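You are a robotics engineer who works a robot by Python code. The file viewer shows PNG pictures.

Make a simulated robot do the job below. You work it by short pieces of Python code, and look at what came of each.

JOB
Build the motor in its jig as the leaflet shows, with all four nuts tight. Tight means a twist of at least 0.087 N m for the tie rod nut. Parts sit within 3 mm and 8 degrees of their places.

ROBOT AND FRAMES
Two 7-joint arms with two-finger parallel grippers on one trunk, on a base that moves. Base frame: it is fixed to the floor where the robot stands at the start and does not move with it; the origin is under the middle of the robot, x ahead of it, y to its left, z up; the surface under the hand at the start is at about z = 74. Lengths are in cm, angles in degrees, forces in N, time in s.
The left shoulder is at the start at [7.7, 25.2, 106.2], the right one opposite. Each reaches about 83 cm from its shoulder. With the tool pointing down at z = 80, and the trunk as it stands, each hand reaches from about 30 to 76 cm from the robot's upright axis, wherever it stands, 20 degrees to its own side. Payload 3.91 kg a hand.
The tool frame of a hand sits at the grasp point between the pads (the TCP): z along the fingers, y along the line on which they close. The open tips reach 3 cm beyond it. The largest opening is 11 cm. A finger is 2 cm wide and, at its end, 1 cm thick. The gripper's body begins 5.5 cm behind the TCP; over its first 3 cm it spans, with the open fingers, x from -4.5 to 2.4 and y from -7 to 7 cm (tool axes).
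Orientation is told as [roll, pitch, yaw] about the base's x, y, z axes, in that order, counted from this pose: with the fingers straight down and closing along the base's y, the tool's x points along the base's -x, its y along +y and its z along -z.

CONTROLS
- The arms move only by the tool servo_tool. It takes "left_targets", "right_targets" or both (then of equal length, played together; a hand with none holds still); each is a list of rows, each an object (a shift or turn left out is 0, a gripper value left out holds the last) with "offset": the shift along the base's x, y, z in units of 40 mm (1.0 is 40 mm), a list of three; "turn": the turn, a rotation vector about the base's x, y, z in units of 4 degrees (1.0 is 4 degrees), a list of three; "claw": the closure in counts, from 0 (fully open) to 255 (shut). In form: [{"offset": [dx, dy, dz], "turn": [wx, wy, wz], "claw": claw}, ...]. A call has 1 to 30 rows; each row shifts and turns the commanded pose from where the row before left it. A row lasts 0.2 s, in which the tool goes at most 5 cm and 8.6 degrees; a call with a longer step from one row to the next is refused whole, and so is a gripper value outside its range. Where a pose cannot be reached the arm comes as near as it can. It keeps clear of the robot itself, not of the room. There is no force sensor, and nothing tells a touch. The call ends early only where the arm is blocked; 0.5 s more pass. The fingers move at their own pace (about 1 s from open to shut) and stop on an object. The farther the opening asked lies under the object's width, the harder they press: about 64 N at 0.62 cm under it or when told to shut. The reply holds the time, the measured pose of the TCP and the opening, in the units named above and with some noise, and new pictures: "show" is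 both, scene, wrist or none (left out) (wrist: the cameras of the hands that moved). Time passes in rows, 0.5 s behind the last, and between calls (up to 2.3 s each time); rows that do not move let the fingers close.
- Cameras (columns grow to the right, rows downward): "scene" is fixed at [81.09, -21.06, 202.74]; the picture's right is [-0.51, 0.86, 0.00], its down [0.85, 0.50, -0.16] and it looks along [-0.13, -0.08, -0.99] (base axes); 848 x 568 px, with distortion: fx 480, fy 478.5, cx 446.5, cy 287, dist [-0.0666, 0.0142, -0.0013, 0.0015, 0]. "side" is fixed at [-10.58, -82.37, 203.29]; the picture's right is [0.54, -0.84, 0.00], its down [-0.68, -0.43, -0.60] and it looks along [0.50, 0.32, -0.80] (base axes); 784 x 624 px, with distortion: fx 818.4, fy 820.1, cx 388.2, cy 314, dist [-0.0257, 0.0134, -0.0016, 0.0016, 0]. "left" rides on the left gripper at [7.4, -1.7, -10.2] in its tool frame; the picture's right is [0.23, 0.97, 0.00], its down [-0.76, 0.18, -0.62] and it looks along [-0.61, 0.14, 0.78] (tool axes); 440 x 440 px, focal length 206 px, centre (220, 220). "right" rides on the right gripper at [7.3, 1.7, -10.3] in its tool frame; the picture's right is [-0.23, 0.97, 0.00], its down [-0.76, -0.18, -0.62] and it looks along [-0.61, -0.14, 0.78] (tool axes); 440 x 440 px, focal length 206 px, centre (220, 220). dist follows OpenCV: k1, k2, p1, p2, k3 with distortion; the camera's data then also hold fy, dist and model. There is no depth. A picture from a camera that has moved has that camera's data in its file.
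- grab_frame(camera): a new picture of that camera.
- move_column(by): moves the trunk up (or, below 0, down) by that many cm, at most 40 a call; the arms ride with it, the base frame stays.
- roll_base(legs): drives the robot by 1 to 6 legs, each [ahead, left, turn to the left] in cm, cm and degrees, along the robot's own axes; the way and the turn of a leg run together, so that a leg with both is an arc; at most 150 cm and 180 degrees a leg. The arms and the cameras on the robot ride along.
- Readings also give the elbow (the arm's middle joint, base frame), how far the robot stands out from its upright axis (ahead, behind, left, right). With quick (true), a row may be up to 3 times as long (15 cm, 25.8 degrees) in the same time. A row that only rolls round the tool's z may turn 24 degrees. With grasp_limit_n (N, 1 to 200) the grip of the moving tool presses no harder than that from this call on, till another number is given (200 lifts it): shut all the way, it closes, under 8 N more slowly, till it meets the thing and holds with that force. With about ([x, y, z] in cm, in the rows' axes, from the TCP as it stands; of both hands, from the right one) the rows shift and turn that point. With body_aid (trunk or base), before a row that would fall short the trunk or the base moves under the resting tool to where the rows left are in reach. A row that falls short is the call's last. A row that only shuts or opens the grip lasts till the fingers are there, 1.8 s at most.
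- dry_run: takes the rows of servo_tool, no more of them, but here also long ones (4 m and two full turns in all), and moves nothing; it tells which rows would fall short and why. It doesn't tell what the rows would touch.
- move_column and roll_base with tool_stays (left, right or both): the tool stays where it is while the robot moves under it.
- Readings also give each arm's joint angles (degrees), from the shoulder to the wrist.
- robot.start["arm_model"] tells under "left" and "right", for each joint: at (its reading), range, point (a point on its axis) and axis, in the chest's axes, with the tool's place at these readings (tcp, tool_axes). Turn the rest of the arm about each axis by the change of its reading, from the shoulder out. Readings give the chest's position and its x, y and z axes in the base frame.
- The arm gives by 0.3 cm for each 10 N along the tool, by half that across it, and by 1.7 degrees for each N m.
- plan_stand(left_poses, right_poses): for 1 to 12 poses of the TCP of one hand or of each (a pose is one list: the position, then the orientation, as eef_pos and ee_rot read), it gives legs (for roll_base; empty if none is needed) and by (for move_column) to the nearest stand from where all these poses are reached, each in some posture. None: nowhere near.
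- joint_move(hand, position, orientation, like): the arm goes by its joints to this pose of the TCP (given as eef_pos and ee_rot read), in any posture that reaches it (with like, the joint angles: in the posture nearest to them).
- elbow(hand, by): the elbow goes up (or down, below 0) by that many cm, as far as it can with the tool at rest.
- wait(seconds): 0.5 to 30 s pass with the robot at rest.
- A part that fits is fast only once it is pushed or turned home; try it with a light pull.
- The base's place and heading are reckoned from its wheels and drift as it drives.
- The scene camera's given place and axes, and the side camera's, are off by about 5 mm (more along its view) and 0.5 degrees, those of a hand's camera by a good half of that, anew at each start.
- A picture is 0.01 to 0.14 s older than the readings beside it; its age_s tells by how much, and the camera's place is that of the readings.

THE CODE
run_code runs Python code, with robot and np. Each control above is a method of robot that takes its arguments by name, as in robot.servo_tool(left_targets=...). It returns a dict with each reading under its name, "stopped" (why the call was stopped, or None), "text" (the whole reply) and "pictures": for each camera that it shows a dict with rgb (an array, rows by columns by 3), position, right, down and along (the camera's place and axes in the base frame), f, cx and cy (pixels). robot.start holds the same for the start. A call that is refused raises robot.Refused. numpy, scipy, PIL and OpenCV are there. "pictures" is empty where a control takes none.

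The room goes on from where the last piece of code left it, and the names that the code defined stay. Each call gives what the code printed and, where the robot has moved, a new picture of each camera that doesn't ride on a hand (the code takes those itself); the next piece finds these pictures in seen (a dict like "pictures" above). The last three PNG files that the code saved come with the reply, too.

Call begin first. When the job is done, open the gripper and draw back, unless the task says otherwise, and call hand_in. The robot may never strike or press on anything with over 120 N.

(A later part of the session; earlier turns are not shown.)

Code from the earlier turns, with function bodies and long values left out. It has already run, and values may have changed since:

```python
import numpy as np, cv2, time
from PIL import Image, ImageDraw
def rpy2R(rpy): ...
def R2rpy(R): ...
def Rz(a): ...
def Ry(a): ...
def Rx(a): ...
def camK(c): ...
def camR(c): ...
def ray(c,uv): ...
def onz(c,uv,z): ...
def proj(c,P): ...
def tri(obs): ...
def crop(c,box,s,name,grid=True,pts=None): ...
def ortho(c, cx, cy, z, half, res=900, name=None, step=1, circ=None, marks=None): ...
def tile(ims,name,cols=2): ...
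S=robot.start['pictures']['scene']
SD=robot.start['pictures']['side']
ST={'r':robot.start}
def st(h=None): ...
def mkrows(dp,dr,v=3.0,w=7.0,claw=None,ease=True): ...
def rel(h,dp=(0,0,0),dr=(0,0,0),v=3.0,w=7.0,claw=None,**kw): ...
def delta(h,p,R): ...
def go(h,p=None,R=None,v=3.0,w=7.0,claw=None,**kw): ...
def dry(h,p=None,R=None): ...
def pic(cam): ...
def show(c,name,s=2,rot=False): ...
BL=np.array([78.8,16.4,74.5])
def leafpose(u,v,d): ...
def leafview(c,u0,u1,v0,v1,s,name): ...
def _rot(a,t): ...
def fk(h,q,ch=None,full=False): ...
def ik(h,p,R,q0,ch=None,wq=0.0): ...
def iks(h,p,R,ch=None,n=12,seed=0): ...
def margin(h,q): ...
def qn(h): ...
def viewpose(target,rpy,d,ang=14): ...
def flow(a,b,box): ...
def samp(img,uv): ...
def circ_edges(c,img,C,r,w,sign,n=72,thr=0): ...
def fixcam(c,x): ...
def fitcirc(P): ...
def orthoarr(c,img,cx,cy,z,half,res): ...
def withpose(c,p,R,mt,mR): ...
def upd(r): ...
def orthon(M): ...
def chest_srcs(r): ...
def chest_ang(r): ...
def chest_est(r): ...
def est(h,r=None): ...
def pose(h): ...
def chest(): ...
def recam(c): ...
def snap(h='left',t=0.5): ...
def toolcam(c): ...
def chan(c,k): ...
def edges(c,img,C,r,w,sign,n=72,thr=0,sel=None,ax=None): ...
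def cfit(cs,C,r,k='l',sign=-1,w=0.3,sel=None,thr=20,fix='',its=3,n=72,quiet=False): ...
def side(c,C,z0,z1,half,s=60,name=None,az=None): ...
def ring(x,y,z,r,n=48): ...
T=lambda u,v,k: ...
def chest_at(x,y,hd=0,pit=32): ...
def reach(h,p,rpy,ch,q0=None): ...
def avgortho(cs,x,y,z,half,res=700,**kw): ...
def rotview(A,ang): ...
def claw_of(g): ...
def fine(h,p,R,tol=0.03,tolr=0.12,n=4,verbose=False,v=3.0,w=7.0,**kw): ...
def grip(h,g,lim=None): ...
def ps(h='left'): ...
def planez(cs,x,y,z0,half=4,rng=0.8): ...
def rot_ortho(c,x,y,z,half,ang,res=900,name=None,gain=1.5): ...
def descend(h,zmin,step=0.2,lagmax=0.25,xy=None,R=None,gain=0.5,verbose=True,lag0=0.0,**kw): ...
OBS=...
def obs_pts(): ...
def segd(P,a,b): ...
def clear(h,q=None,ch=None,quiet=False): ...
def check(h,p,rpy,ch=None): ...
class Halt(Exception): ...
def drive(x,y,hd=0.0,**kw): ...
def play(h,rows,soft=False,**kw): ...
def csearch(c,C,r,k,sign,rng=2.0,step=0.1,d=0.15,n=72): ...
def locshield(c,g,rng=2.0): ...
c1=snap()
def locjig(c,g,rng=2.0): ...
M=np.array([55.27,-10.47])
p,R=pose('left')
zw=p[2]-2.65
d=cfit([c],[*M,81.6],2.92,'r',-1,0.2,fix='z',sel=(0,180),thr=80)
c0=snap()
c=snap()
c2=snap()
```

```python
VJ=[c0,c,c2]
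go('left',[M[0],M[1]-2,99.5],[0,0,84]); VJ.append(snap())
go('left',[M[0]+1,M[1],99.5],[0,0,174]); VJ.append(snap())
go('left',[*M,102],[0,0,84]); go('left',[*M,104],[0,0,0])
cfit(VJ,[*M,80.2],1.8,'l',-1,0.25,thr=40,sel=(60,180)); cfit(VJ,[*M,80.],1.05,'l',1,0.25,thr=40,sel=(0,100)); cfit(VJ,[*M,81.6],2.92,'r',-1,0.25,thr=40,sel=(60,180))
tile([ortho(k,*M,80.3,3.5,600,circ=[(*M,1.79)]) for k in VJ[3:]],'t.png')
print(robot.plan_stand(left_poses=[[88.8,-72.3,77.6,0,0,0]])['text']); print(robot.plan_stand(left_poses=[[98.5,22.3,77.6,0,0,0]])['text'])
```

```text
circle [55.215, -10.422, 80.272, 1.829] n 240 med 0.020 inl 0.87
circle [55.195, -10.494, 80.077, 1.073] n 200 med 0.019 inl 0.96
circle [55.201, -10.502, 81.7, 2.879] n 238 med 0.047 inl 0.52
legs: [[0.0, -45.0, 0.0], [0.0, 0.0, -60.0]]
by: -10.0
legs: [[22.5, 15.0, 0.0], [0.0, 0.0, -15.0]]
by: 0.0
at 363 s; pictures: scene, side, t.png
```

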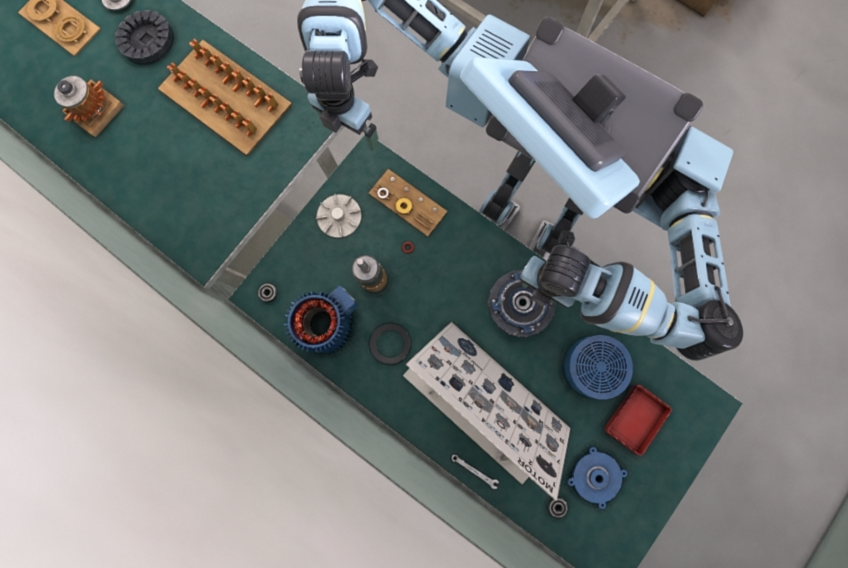

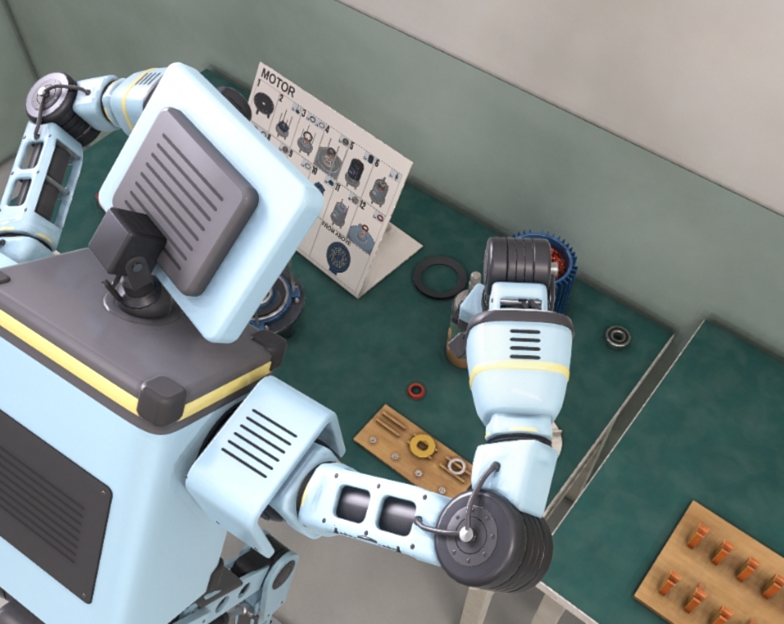

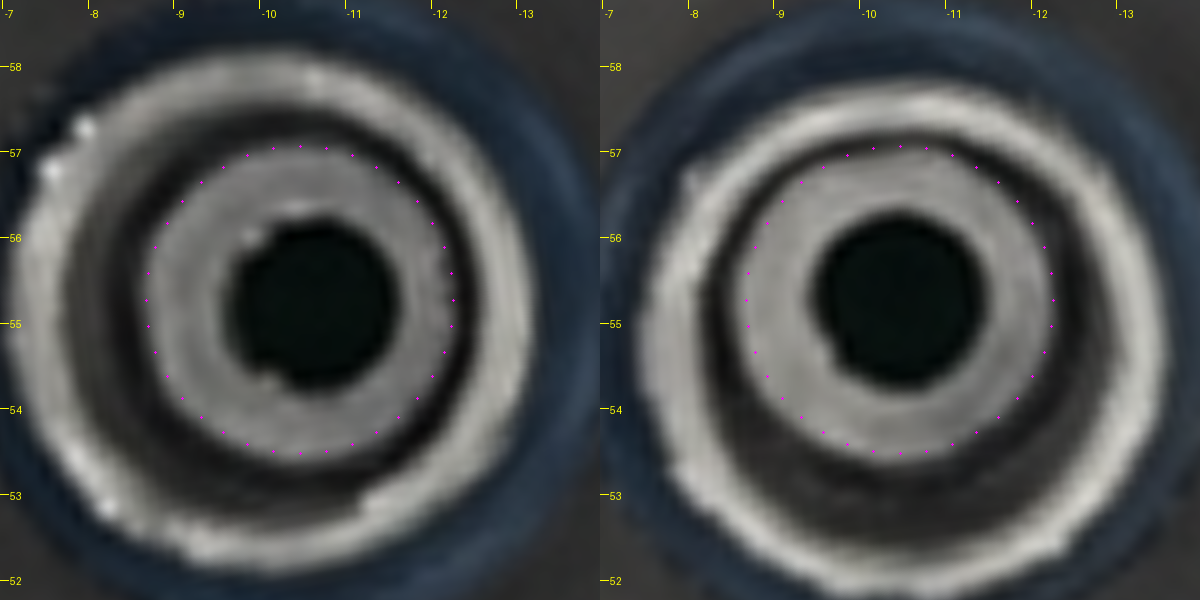

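```python
lib12 = r'''
def locjig(c,g,rng=2.0):
    C=csearch(c,[g[0],g[1],79.54],8.85,'g-r',1,rng)
    return cfit([c],C,8.85,'g-r',1,0.3,fix='zr',thr=25)[:2]
def turn_to(hd,**kw):
    h0=chest_ang(ST['r'])[2]
    if abs(hd-h0)>1.5:
        r=upd(robot.roll_base(legs=[[0,0,float(hd-h0)]],**kw)); print('base',r['robot x, y, heading'])
        if r['stopped']: raise Halt('turn stopped')
def drive(x,y,**kw):
    b=ST['r']['robot x, y, heading']; h0=chest_ang(ST['r'])[2]; d=Rz(-h0)@np.array([x-b[0],y-b[1],0])
    r=upd(robot.roll_base(legs=[[float(d[0]),float(d[1]),0.0]],**kw)); print('base',r['robot x, y, heading'])
    if r['stopped']: raise Halt('drive stopped')
    return r
def rot_ortho(c,x,y,z,half,ang,res=900,name=None,gain=1.5):
    I=Image.fromarray(np.clip(np.array(ortho(c,x,y,z,half,res,step=0),float)*gain,0,255).astype(np.uint8)).rotate(-ang,Image.BICUBIC); D=ImageDraw.Draw(I); s=res/2/half; m=res/2
    D.line([(m,0),(m,res)],fill=(255,0,255)); D.line([(0,m),(res,m)],fill=(255,0,255))
    for k in range(-int(half),int(half)+1):
        D.line([(m+s*k,m-5),(m+s*k,m+5)],fill=(255,255,0)); D.line([(m-5,m+s*k),(m+5,m+s*k)],fill=(255,255,0))
    if name: I.save(name)
    return I
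'''
open('lib12.py','w').write(lib12); exec(lib12)
ch=chest_at(23,15,-27)
for p,y in [((97.3,23,77.6),0),((97.3,23,77.6),30),((97.3,23,90),0),((86,28,90),0),((86,28,79),0)]: check('left',p,[0,0,y],ch)
print(onz(S,[(741,403),(366,133),(640,567),(565,97),(412,130),(472,165)],74), onz(SD,[(133,372),(475,622)],0))
```

```text
[97.3 23.  77.6] [0, 0, 0] [ 114.   44.  -95.   60.  -89.   78. -137.] err 0.00   clear [(4.4, 'fore', 'leaflet'), (5.0, 'cam', 'leaflet'), (5.9, 'wrist', 'leaflet')]
[97.3 23.  77.6] [0, 0, 30] [ 114.   44.  -95.   60.  -89.   78. -107.] err 0.00   clear [(3.3, 'cam', 'leaflet'), (4.4, 'fore', 'leaflet'), (5.9, 'wrist', 'leaflet')]
[97.3 23.  90. ] [0, 0, 0] [ 126.   46.  -94.   63.  -87.   91. -136.] err 0.00   clear [(3.5, 'body', 'leaflet'), (5.5, 'wrist', 'leaflet'), (6.2, 'cam', 'leaflet')]
[86 28 90] [0, 0, 0] [ 126.   67.  -91.  100.  -88.   92. -120.] err 0.00   clear [(7.0, 'body', 'leaflet'), (10.8, 'wrist', 'leaflet'), (11.6, 'fore', 'leaflet')]
[86 28 79] [0, 0, 0] [ 116.   66.  -96.   98.  -94.   78. -120.] err 0.00   clear [(4.9, 'body', 'leaflet'), (8.2, 'fore', 'leaflet'), (8.4, 'wrist', 'leaflet')]
[[ 50.76  52.7   74.  ]
 [ 36.63 -74.33  74.  ]
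 [101.24  48.3   74.  ]
 [ -2.76 -30.25  74.  ]
 [ 29.14 -63.33  74.  ]
 [ 29.67 -43.04  74.  ]] [[ 58.29  50.63   0.  ]
 [ 49.5  -69.08   0.  ]]
at 363 s; pictures: none, as the robot has not moved
```

```python
drive(22,19); turn_to(-27); ps(); clear('left'); clear('right')
go('left',[75,25,100],[0,0,-10],claw=0); go('left',[86,28,92],[0,0,-10]); clear('left')
VT=[snap()]
go('left',[95,27,90],[0,0,-20]); clear('left'); VT.append(snap())
show(VT[0],'l.png',2,True); ortho(VT[1],92,25,75.5,11,900,'o.png')
```

```text
base [21.64, 18.88, 1.2]
base [21.75, 19.45, -26.1]
left [ 64.1    9.44 104.06] [ -0.2   -0.19 -26.83] gap 5.23 q [140.  30. -80. 110. -69. 102. -97.]
   clear [(15.9, 'body', 'motor'), (20.3, 'wrist', 'motor'), (22.3, 'cam', 'motor')]
   clear [(27.1, 'body', 'motor'), (27.1, 'upper', 'motor'), (31.5, 'wrist', 'motor')]
   clear [(8.1, 'body', 'leaflet'), (11.4, 'wrist', 'leaflet'), (12.7, 'fore', 'leaflet')]
   clear [(5.6, 'body', 'leaflet'), (8.7, 'wrist', 'leaflet'), (9.3, 'fore', 'leaflet')]
at 375 s; pictures: scene, side, l.png, o.png
```

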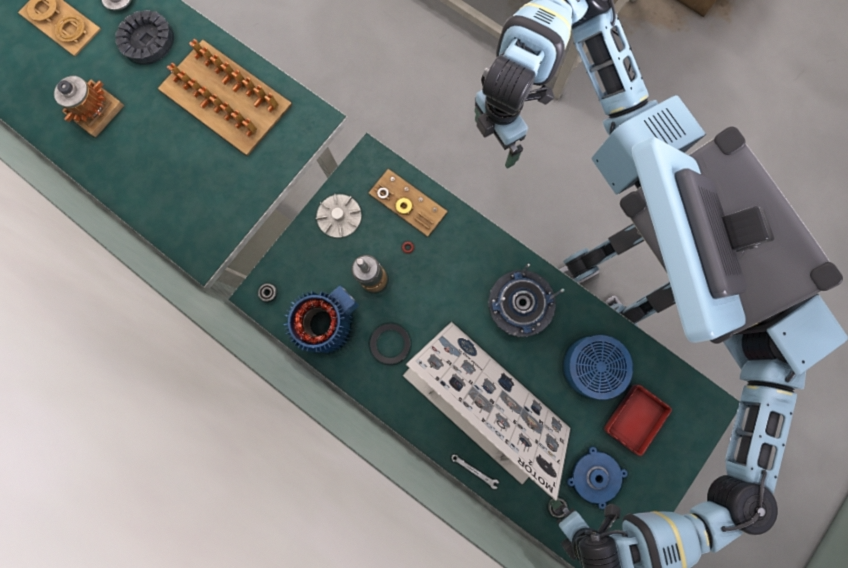

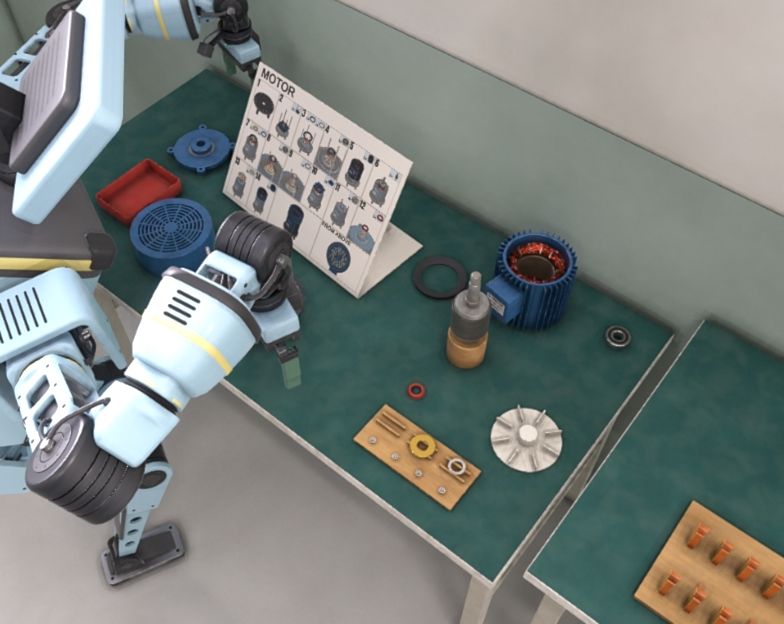

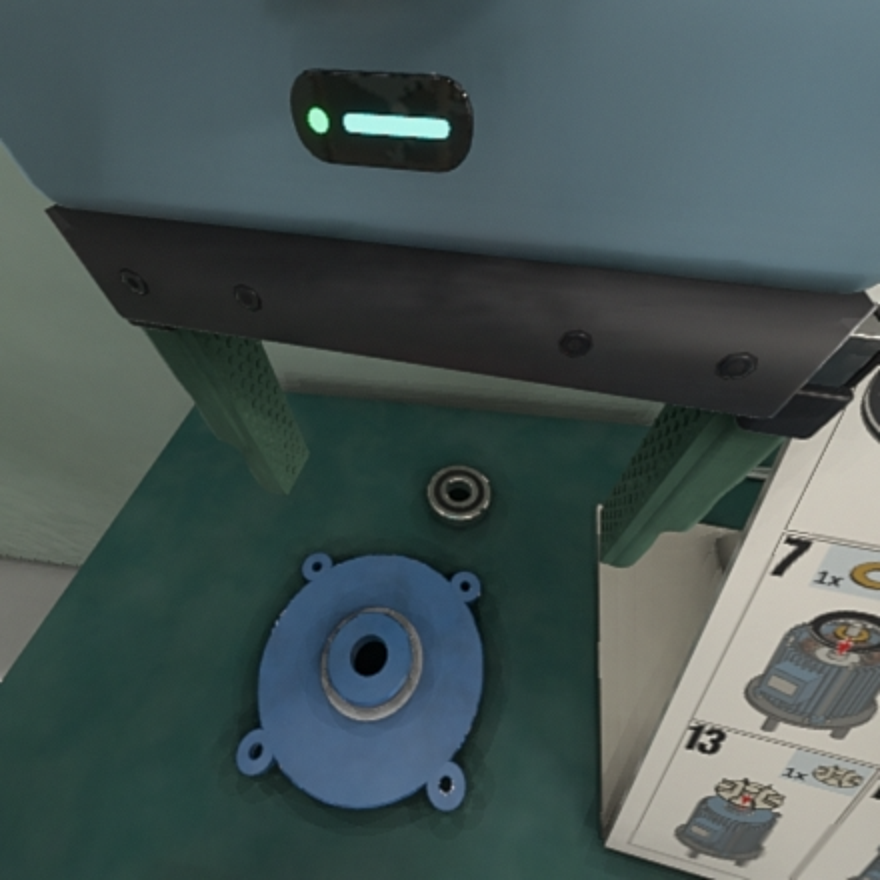

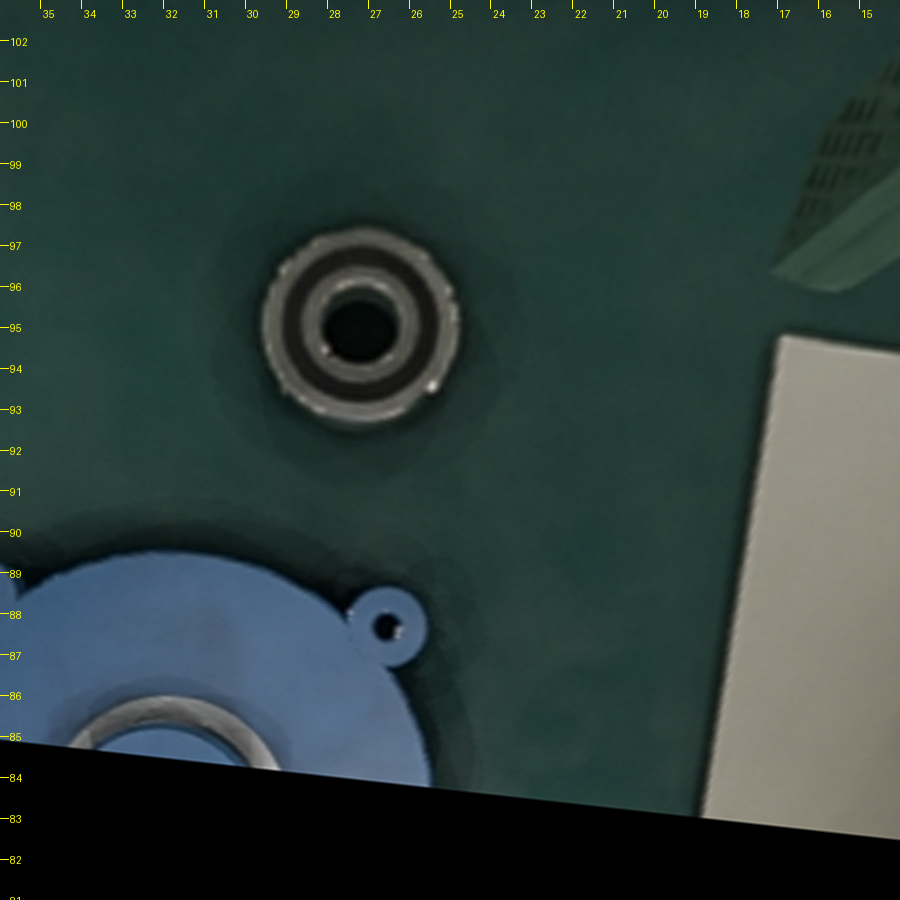

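```python
go('left',[96,30,88],[0,0,-20],v=1.5); VT.append(snap())
lib13 = r'''
WT={'a':0.0,'t':np.zeros(3)}
def W2(P):
    P=np.array(P,float)
    if P.shape==(2,): return (Rz(WT['a'])@np.r_[P,0]+WT['t'])[:2]
    return P@Rz(WT['a']).T+WT['t']
def W2inv(P):
    P=np.array(P,float); return (Rz(-WT['a'])@(np.r_[P[:2],0]-WT['t']))[:2]
def setW(true,now,a=None):
    true=np.array(true,float).reshape(-1,2); now=np.array(now,float).reshape(-1,2)
    if a is None:
        A=true-true.mean(0); B=now-now.mean(0); a=np.degrees(np.arctan2((A[:,0]*B[:,1]-A[:,1]*B[:,0]).sum(),(A*B).sum()))
    WT['a']=a; WT['t']=np.r_[now.mean(0)-(Rz(a)@np.r_[true.mean(0),0])[:2],0]; print('map: turn %.2f shift at jig'%a,W2([56.66,-11.28])-[56.66,-11.28])
_obs_pts0=obs_pts if '_obs_pts0' not in globals() else _obs_pts0
def obs_pts(): return {k:W2(P) for k,P in _obs_pts0().items()}
def U(u,v,s=2): return (439.5-u/s,439.5-v/s)
'''
open('lib13.py','w').write(lib13); exec(lib13)
OBS['motor']=(56.66,-11.28,7.5,95.3)
bl=onz(VT[0],U(607,848),74.2); print(bl)
B2=cfit(VT,[95,27.2,75.4],2.35,'r',-1,0.4,sel=(90,180)); cfit(VT,[95,27.2,75.4],1.0,'r',1,0.25,sel=(0,70))
print(onz(S,(558,508),75.4), onz(S,(571,428),74.2), onz(S,(267,292),75.4),onz(S,(408,247),74.6),onz(S,(522,302),79.5))
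setW([BL[:2],onz(S,(558,508),75.4)[:2]-[0.9,0]],[bl[:2],B2[:2]])
for p,y in [((95,27.2,77.8),-20),((95,27.2,77.8),-45),((95,27.2,77.8),-70),((95,27.2,86),-70)]: check('left',p,[0,0,y])
```

```text
[76.02 19.32 74.2 ]
circle [94.968, 27.212, 75.613, 2.39] n 108 med 0.021 inl 0.90
circle [94.984, 27.21, 75.634, 0.924] n 84 med 0.016 inl 1.00
[98.63 22.22 75.4 ] [79.37 15.72 74.2 ] [ 89.78 -72.44  75.4 ] [ 59.5  -46.07  74.6 ] [ 57.83 -12.09  79.5 ]
map: turn 5.53 shift at jig [0.32 1.05]
[95.  27.2 77.8] [0, 0, -20] [ 113.   45.  -91.   64.  -93.   81. -155.] err 0.00   clear [(4.2, 'fore', 'leaflet'), (5.7, 'wrist', 'leaflet'), (6.9, 'body', 'leaflet')]
[95.  27.2 77.8] [0, 0, -45] [ 119.   47. -102.   71.  -90.   75. -171.] err 2.43   clear [(2.6, 'fore', 'leaflet'), (4.1, 'wrist', 'leaflet'), (4.7, 'body', 'leaflet')]
[95.  27.2 77.8] [0, 0, -70] [ 139.   44. -135.   89.  -90.   55. -171.] err 9.12   clear [(0.4, 'fore', 'leaflet'), (1.8, 'body', 'leaflet'), (1.8, 'wrist', 'leaflet')]
[95.  27.2 86. ] [0, 0, -70] [ 141.   49. -121.   92.  -90.   71. -171.] err 9.92   clear [(0.8, 'body', 'leaflet'), (1.6, 'wrist', 'leaflet'), (2.0, 'fore', 'leaflet')]
at 377 s; pictures: scene, side
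```

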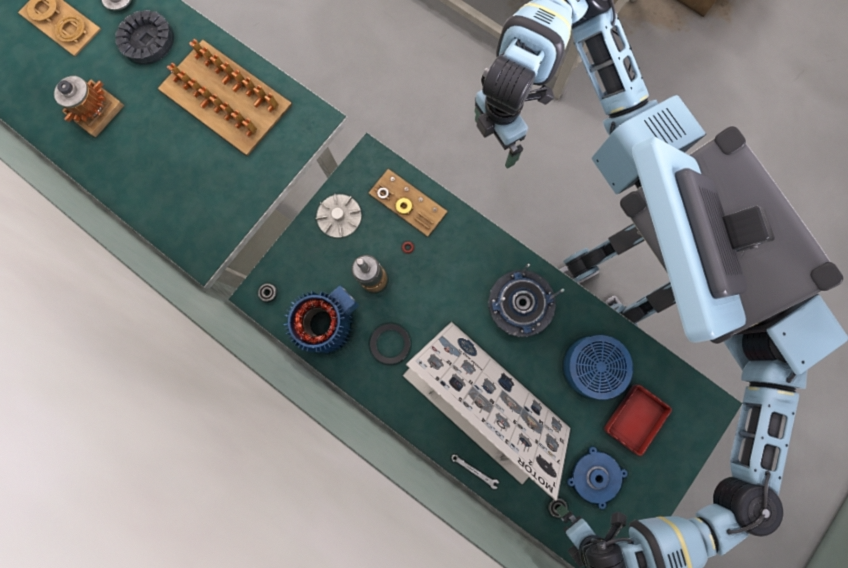

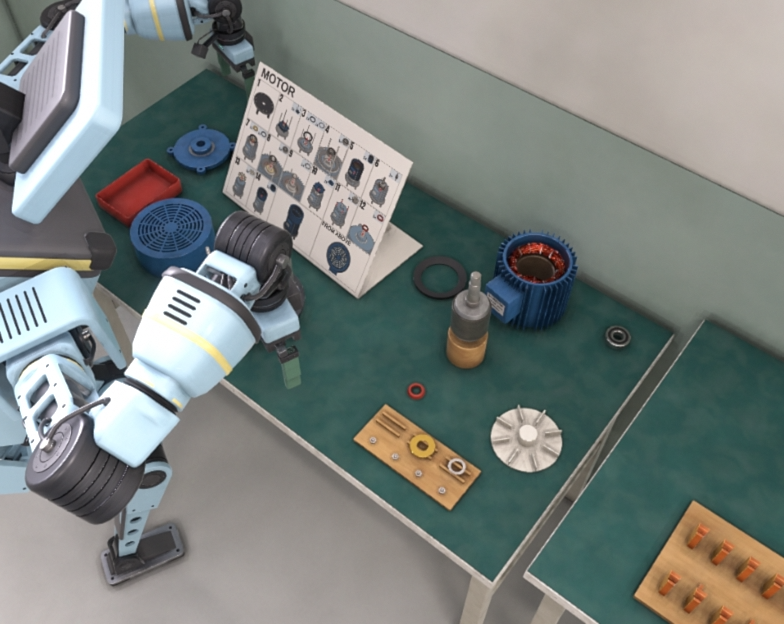

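```python
def S2T(uv,z):
    p=onz(S,uv,z); return np.array([p[0]-1.15,p[1]+0.84+0.0165*(p[1]+12)])
setW([S2T((571,428),74.2),S2T((558,508),75.4)],[bl[:2],B2[:2]])
B=B2[:2]
go('left',[96,28.5,84],[0,0,-20],v=1.5,claw=claw_of(6.2)); clear('left')
fine('left',[*B,80],[0,0,-20],v=1,n=1); clear('left'); c=snap(); VT.append(c)
a=cfit([c],[*B,75.45],1.92,'r',1,0.2,fix='z'); cfit([c],[*B,75.45],2.35,'r',-1,0.2,fix='r',sel=(60,180)); B=a[:2]
fine('left',[*B,77.85],[0,0,-20],v=0.5,n=3); ps(); clear('left')
print(grip('left',0,lim=30)); c0=snap(); 
rel('left',[0,0,2],v=0.5); c=snap(); print(c['gap'])
for k in (c0,c): cfit([toolcam(k)],[0,0,2.4],1.92,'r',1,0.2,fix='r')
tile([crop(k,(160,130,290,240),5,None,False).rotate(180) for k in (c0,c)],'t.png')
```

```text
map: turn 3.69 shift at jig [-0.26  1.  ]
   clear [(6.5, 'fore', 'leaflet'), (6.6, 'body', 'leaflet'), (7.8, 'wrist', 'leaflet')]
   clear [(4.7, 'fore', 'leaflet'), (6.2, 'body', 'leaflet'), (6.2, 'wrist', 'leaflet')]
circle [95.185, 27.224, 75.45, 1.949] n 72 med 0.006 inl 1.00
circle [95.028, 27.23, 75.656, 2.35] n 48 med 0.013 inl 1.00
left [95.29 27.27 77.77] [ -0.15   0.09 -19.84] gap 6.21 q [ 112.   44.  -90.   62.  -93.   81. -156.]
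   clear [(5.3, 'fore', 'leaflet'), (6.8, 'wrist', 'leaflet'), (7.4, 'body', 'leaflet')]
4.54
4.54
circle [0.186, -0.023, 2.141, 1.92] n 72 med 0.007 inl 1.00
circle [0.189, -0.023, 2.138, 1.92] n 72 med 0.007 inl 1.00
at 388 s; pictures: scene, side, t.png
```

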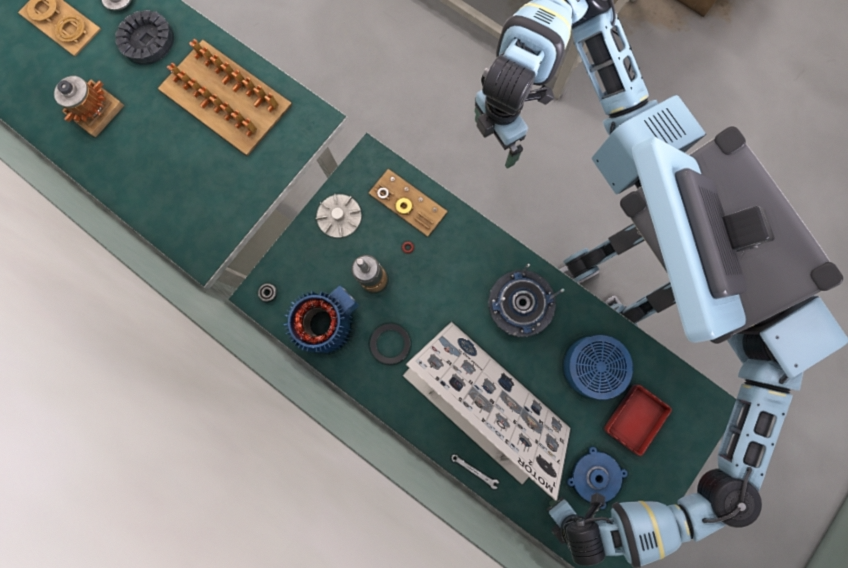

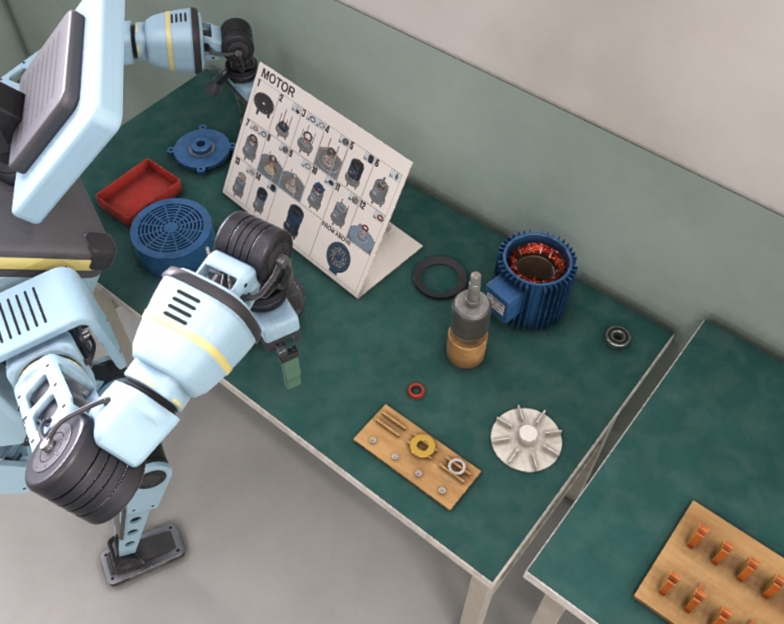

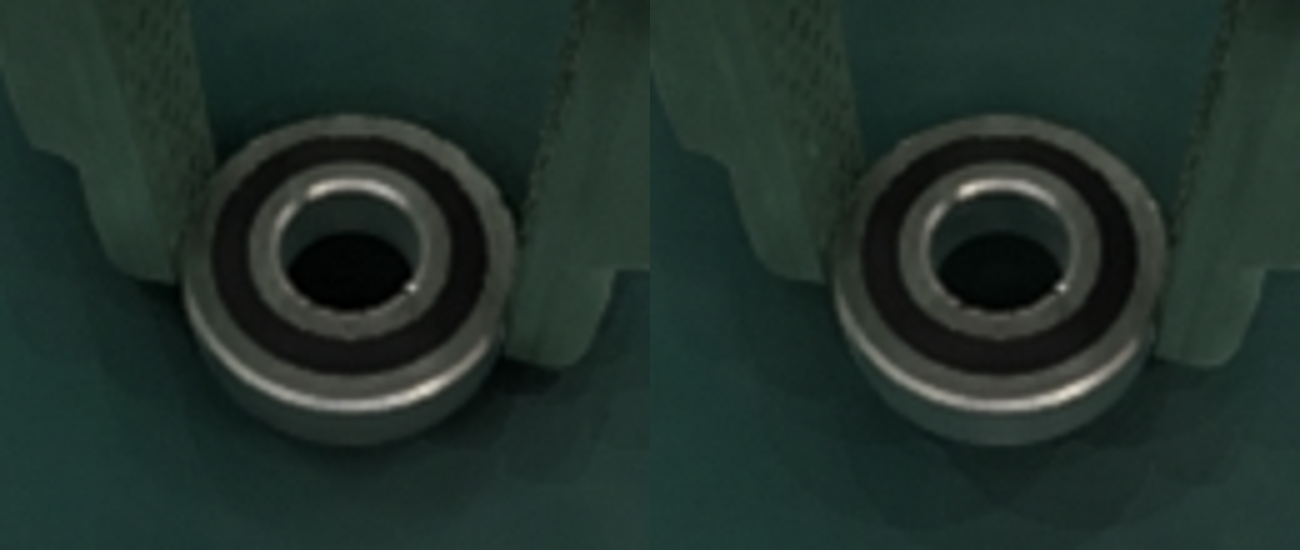

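```python
bb=cfit(VT,[*B,75.5],1.92,'r',1,0.2); BH=cfit([toolcam(c)],[0.1,0,2.3],bb[3],'r',1,0.2,fix='r')
go('left',[94,29,84],[0,0,-20],v=1.5); clear('left')
go('left',[82,30,92],[0,0,-20],v=2); clear('left'); go('left',[64,12,104],[0,0,-30],v=2.5)
turn_to(-3); drive(12.5,-19.5)
c=snap(); ps(); M=locjig(c,[56,-10.5],4); show(c,'l.png',2,True)
```

```text
circle [95.004, 27.215, 75.763, 1.902] n 288 med 0.022 inl 0.89
circle [0.254, -0.04, 2.023, 1.902] n 72 med 0.007 inl 1.00
   clear [(5.4, 'body', 'leaflet'), (6.1, 'fore', 'leaflet'), (7.4, 'wrist', 'leaflet')]
   clear [(8.8, 'body', 'leaflet'), (11.2, 'wrist', 'leaflet'), (12.5, 'fore', 'leaflet')]
base [21.66, 18.86, -3.9]
base [12.55, -19.26, -3.4]
left [ 54.49  -9.69 104.09] [ 0.36  0.03 -6.99] gap 4.54 q [ 140.   34.  -79.  113.  -68.  103. -100.]
circle [55.135, -10.137, 79.54, 8.85] n 55 med 0.038 inl 0.69
at 401 s; pictures: scene, side, l.png
```

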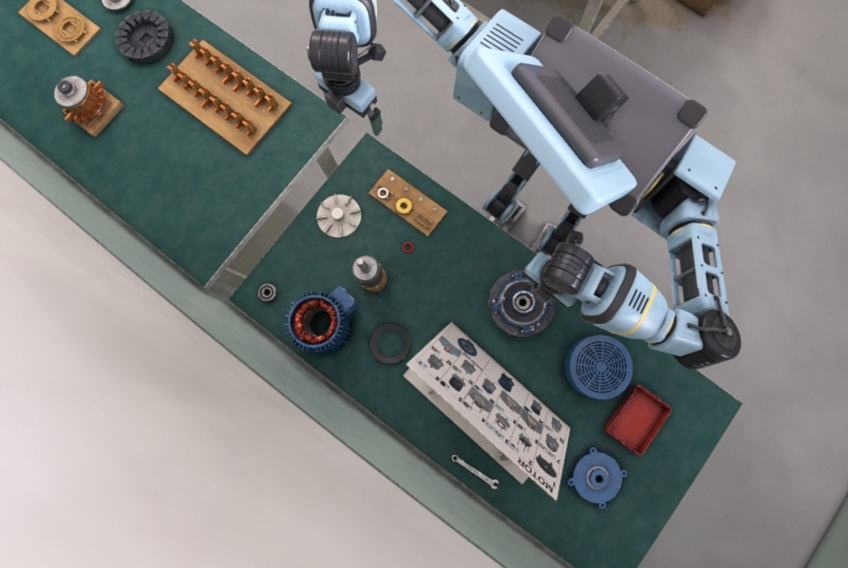

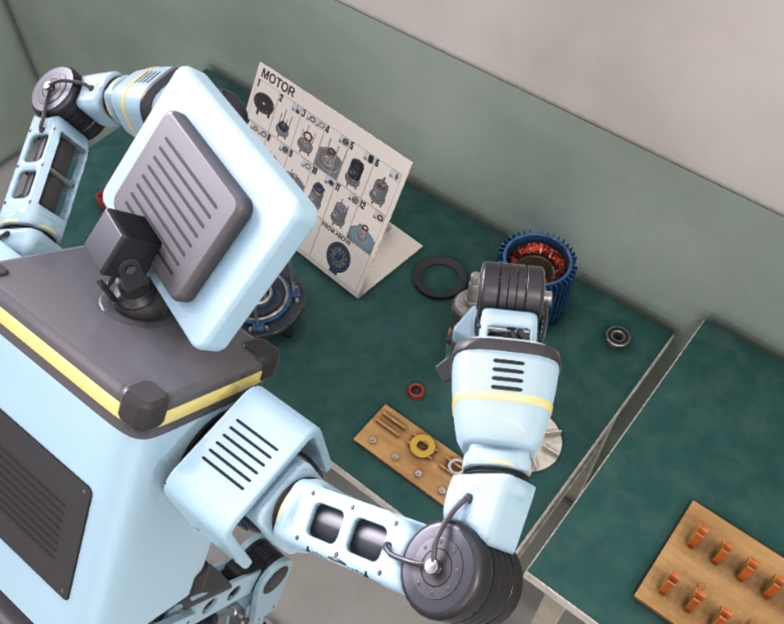

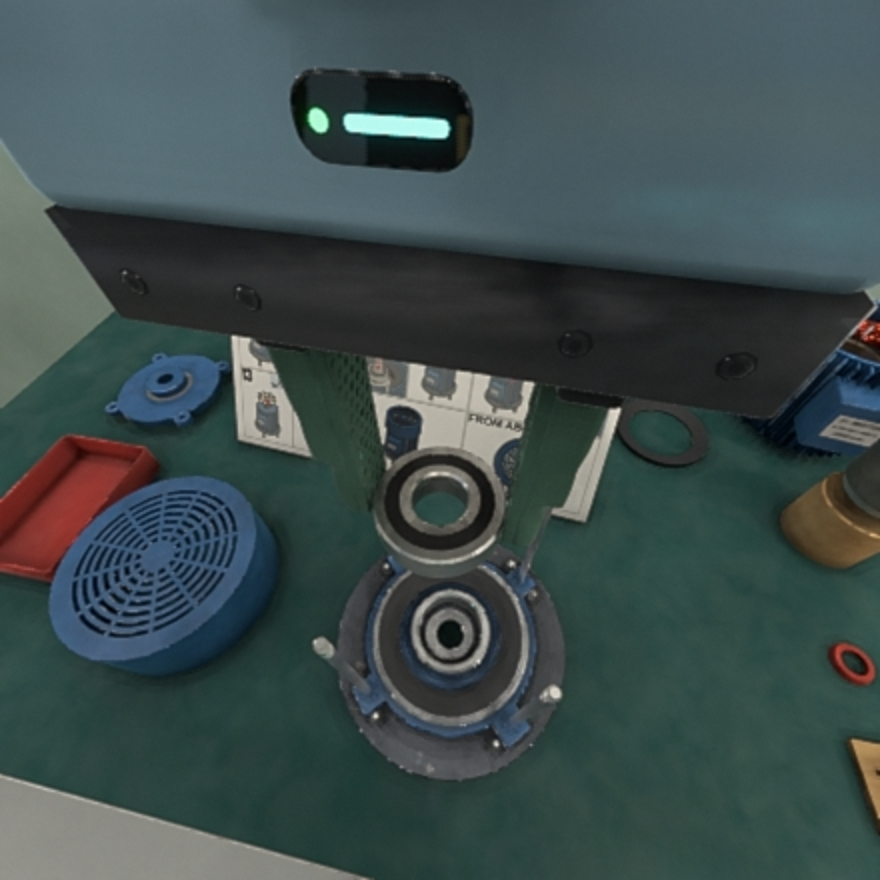

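```python
def reg(c,g=None,rng=3):
    M=locjig(c,W2([56.69,-11.25]) if g is None else g,rng)
    g2=M+(Rz(WT['a'])@np.array([1.61,-34.55,0]))[:2]
    C=csearch(c,[*g2,74.4],1.55,'r-g',-1,3.0,d=0.25); setW([[56.69,-11.25],[58.3,-45.8]],[M,C[:2]]); setW([56.69,-11.25],M,WT['a']); return M
M=reg(c,M,0.5); YJ=-6+WT['a']
go('left',[*M,99],[0,0,YJ],v=2)
fine('left',[*M,88.5],[0,0,YJ],v=1.5,n=2); c=snap(); j=locjig(c,M,0.3)
d=cfit([c],[*M,81.6],2.94,'r',-1,0.25,fix='z',sel=(0,120),thr=80); cfit([toolcam(c)],[0.1,0,2.2],1.92,'r',1,0.2,fix='z')
rot_ortho(c,*M,80.3,10,45+YJ,700,'o.png')
```

```text
circle [55.135, -10.137, 79.54, 8.85] n 55 med 0.038 inl 0.69
map: turn 1.67 shift at jig [-1.55  1.02]
map: turn 1.67 shift at jig [-1.55  1.11]
circle [55.105, -10.151, 79.54, 8.85] n 59 med 0.023 inl 0.80
circle [55.084, -10.164, 81.6, 2.935] n 45 med 0.008 inl 0.89
circle [0.152, -0.014, 2.2, 1.929] n 72 med 0.006 inl 1.00
at 405 s; pictures: scene, side, o.png
```

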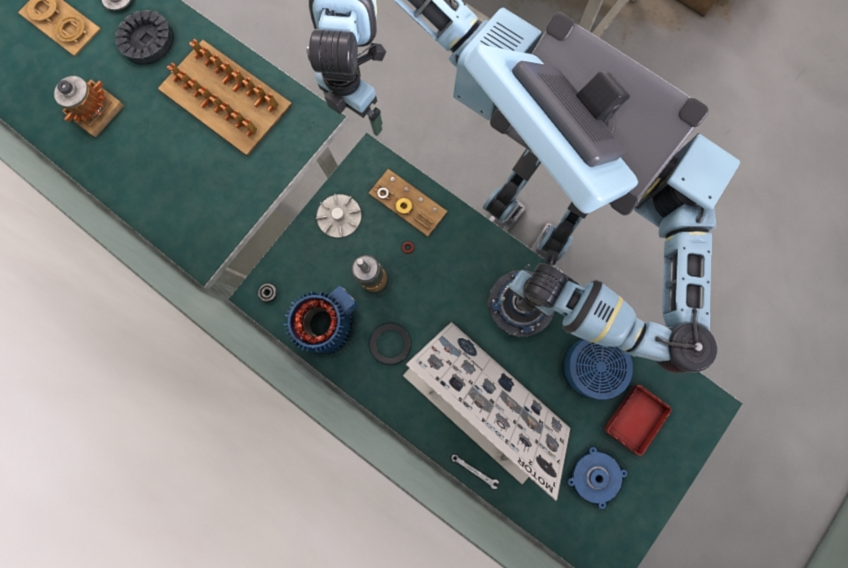

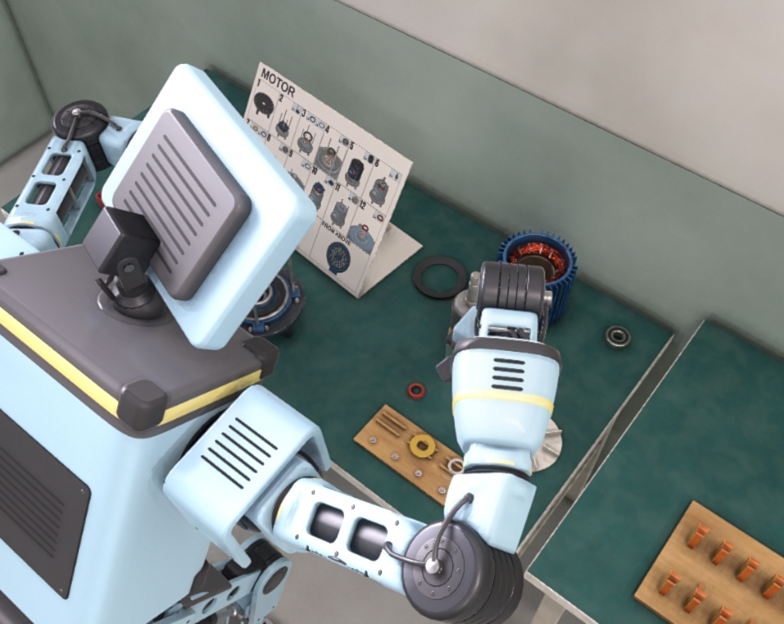

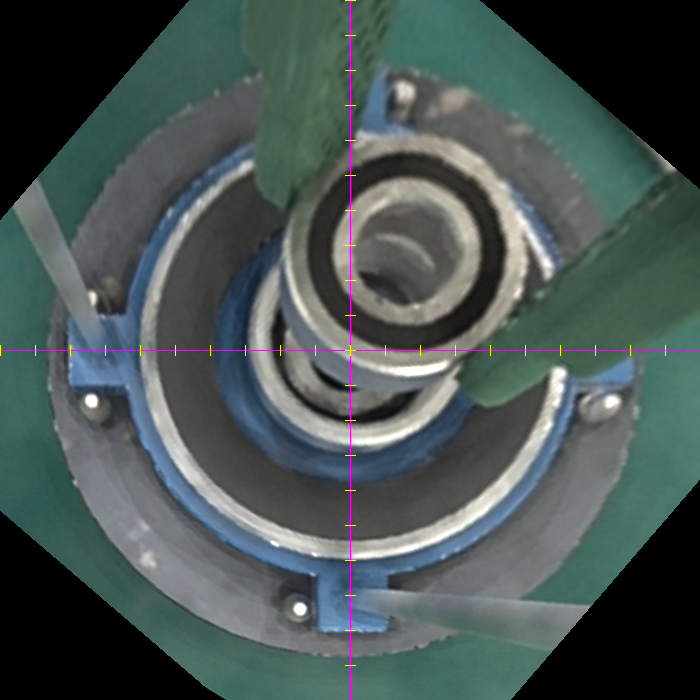

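```python
M=np.array([55.09,-10.16]); T=M-(rpy2R([0,0,YJ])@[0.15,-0.015,0])[:2]
fine('left',[*T,85.7],[0,0,YJ],v=0.6,n=3); ps()
c=snap(); j=locjig(c,M,0.2); z=pose('left')[0][2]; cfit([c],[*M,z-2.2],1.93,'r',1,0.2,fix='z')
z,lag=descend('left',84.3,0.12,0.25,xy=T); ps()
c=snap(); cfit([toolcam(c)],[0.1,0,2.2],1.929,'r',1,0.2,fix='r'); crop(c,(150,120,300,250),6,None,False).rotate(180).save('t.png')
```

```text
left [ 55.31 -10.09  85.61] [-0.02 -0.11 -4.27] gap 4.54 q [122.  36. -92. 120. -92.  88. -97.]
circle [55.139, -10.158, 79.54, 8.85] n 60 med 0.018 inl 0.83
circle [55.161, -10.128, 83.407, 1.93] n 72 med 0.006 inl 1.00
85.61(0.12|55.31,-10.12) 85.49(0.13|55.24,-10.15) 85.32(0.07|55.30,-10.08) 85.20(0.08|55.17,-10.16) 85.10(0.09|55.20,-10.21) 85.10(0.21|55.26,-10.22) 84.88(0.11|55.31,-10.23) 84.68(0.04|55.24,-10.16) 84.70(0.18|55.26,-10.17) 84.71(0.30|55.24,-10.12)
left [ 55.24 -10.12  84.71] [ 0.01 -0.13 -4.23] gap 4.54 q [121.  36. -93. 120. -93.  87. -96.]
circle [0.151, -0.015, 2.2, 1.929] n 72 med 0.007 inl 1.00
at 414 s; pictures: scene, side, t.png
```

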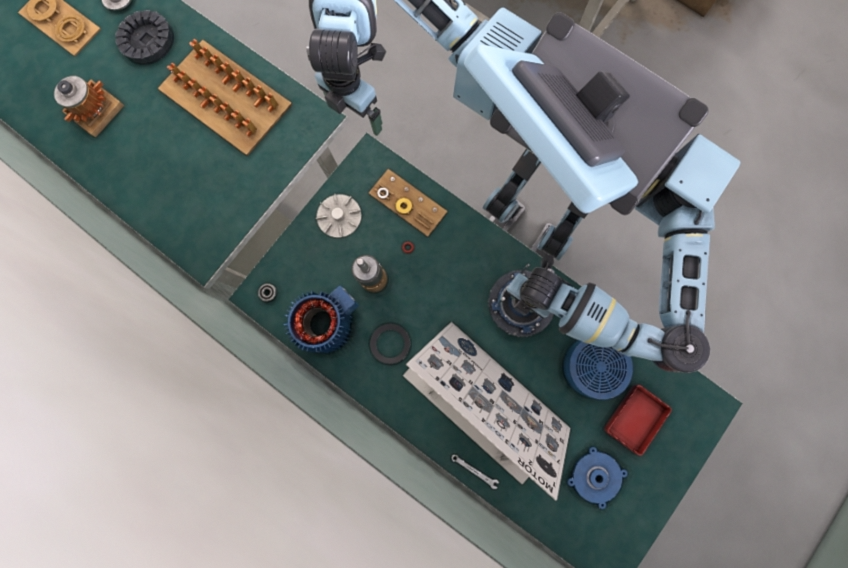

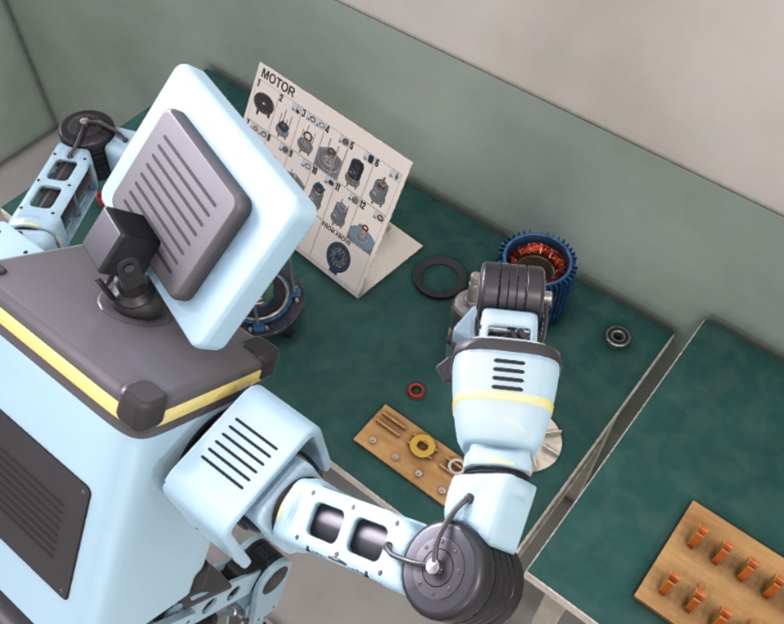

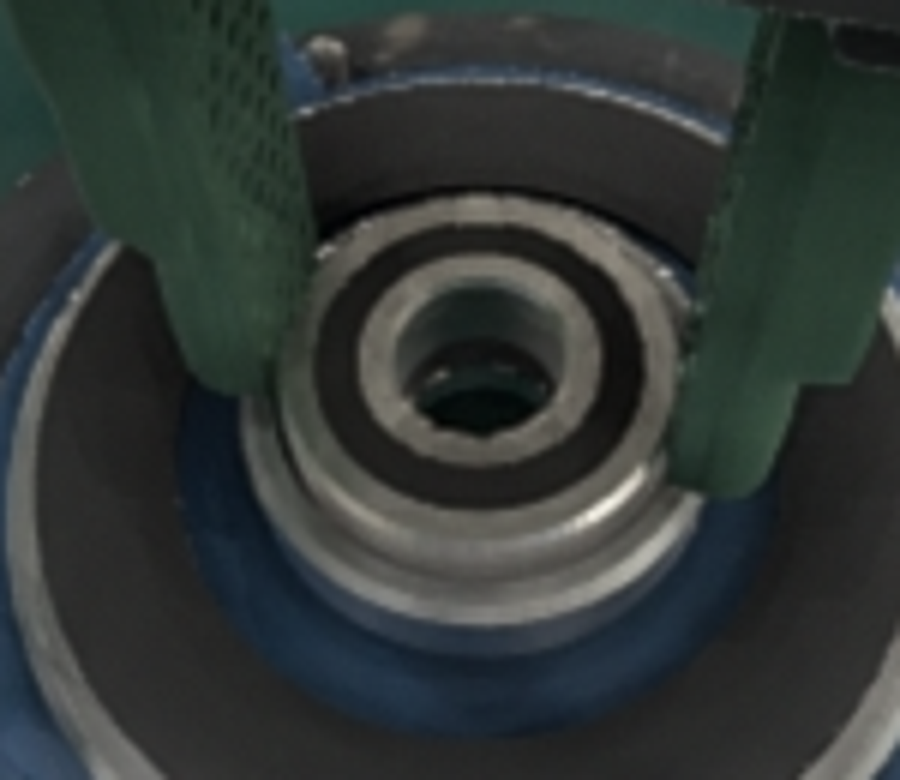

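```python
rel('left',[0,0,0.25]); grip('left',5.6); c=snap(); cfit([c],[*M,81.9],1.93,'r',1,0.25,fix='r',its=5)
go('left',[*M,86.3],[0,0,YJ],v=0.8); grip('left',2.0); c=snap(); b=cfit([c],[*M,81.9],1.93,'r',1,0.25,fix='r',its=5)
crop(c,(150,100,300,230),6,None,False).rotate(180).save('t.png')
```

```text
circle [55.064, -10.199, 81.887, 1.93] n 72 med 0.006 inl 1.00
circle [55.074, -10.172, 81.955, 1.93] n 64 med 0.009 inl 0.78
at 420 s; pictures: scene, side, t.png
```

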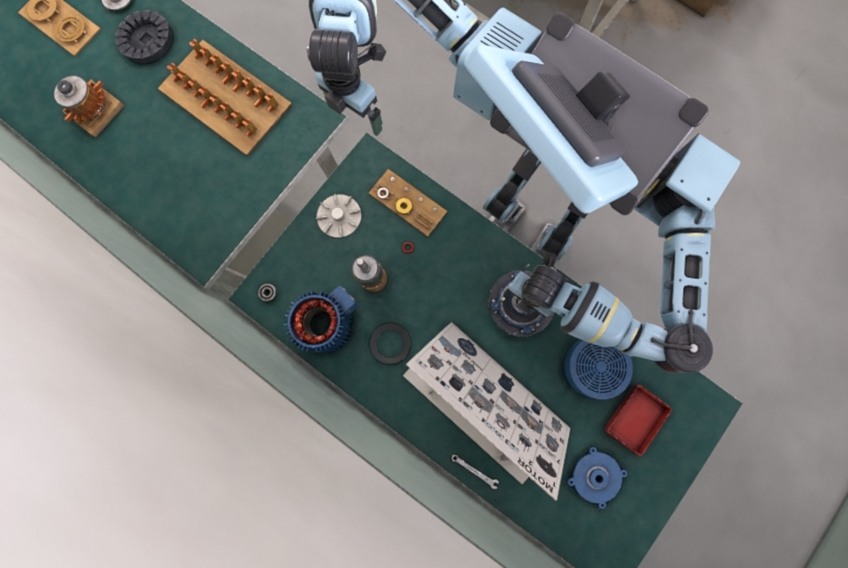

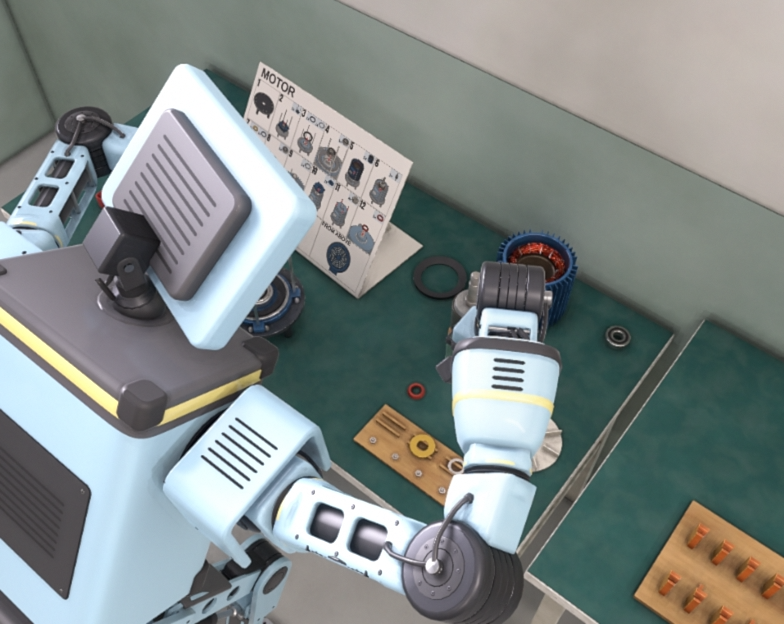

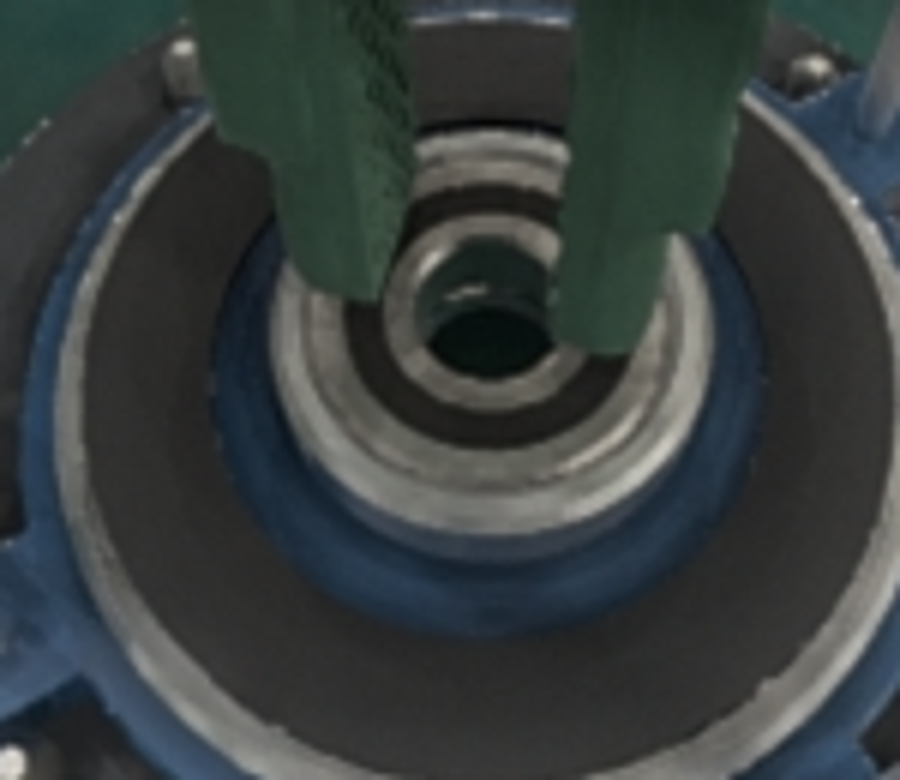

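```python
fine('left',[*M,85.2],[0,0,YJ],v=0.6,n=1)
z,lag=descend('left',83.3,0.15,1.1,xy=M); ps()
rel('left',[0,0,lag+0.1],v=0.4); go('left',[*M,86.3],[0,0,YJ],v=0.8); c2=snap(); b=cfit([c2],[*M,81.9],1.93,'r',1,0.25,fix='r',its=5)
grip('left',5); go('left',[*M,89],[0,0,YJ],v=1); c3=snap(); 
cfit([c3],[*M,81.9],1.93,'r',1,0.25,fix='r',its=5); cfit([c3],[*M,81.6],2.93,'r',-1,0.25,fix='r',sel=(60,180))
crop(c3,(160,90,280,200),7,None,False).rotate(180).save('t.png')
go('left',[*M,105],[0,0,YJ],v=2)
```

```text
85.14(0.04|55.18,-10.19) 84.97(0.02|55.13,-10.08) 84.91(0.11|55.10,-10.17) 84.69(0.05|55.10,-10.13) 84.71(0.21|55.14,-10.12) 84.72(0.37|55.10,-10.21) 84.72(0.52|55.10,-10.21) 84.77(0.73|55.16,-10.22) 84.79(0.89|55.16,-10.21) 84.76(1.01|55.21,-10.19) 84.76(1.16|55.21,-10.19)
left [ 55.21 -10.19  84.76] [-0.   -0.19 -4.23] gap 1.93 q [120.  35. -92. 120. -93.  88. -96.]
circle [55.105, -10.167, 81.958, 1.93] n 63 med 0.009 inl 0.81
circle [55.113, -10.255, 81.86, 1.93] n 72 med 0.005 inl 1.00
circle [55.104, -10.244, 81.705, 2.93] n 48 med 0.014 inl 0.96
at 433 s; pictures: scene, side, t.png
```

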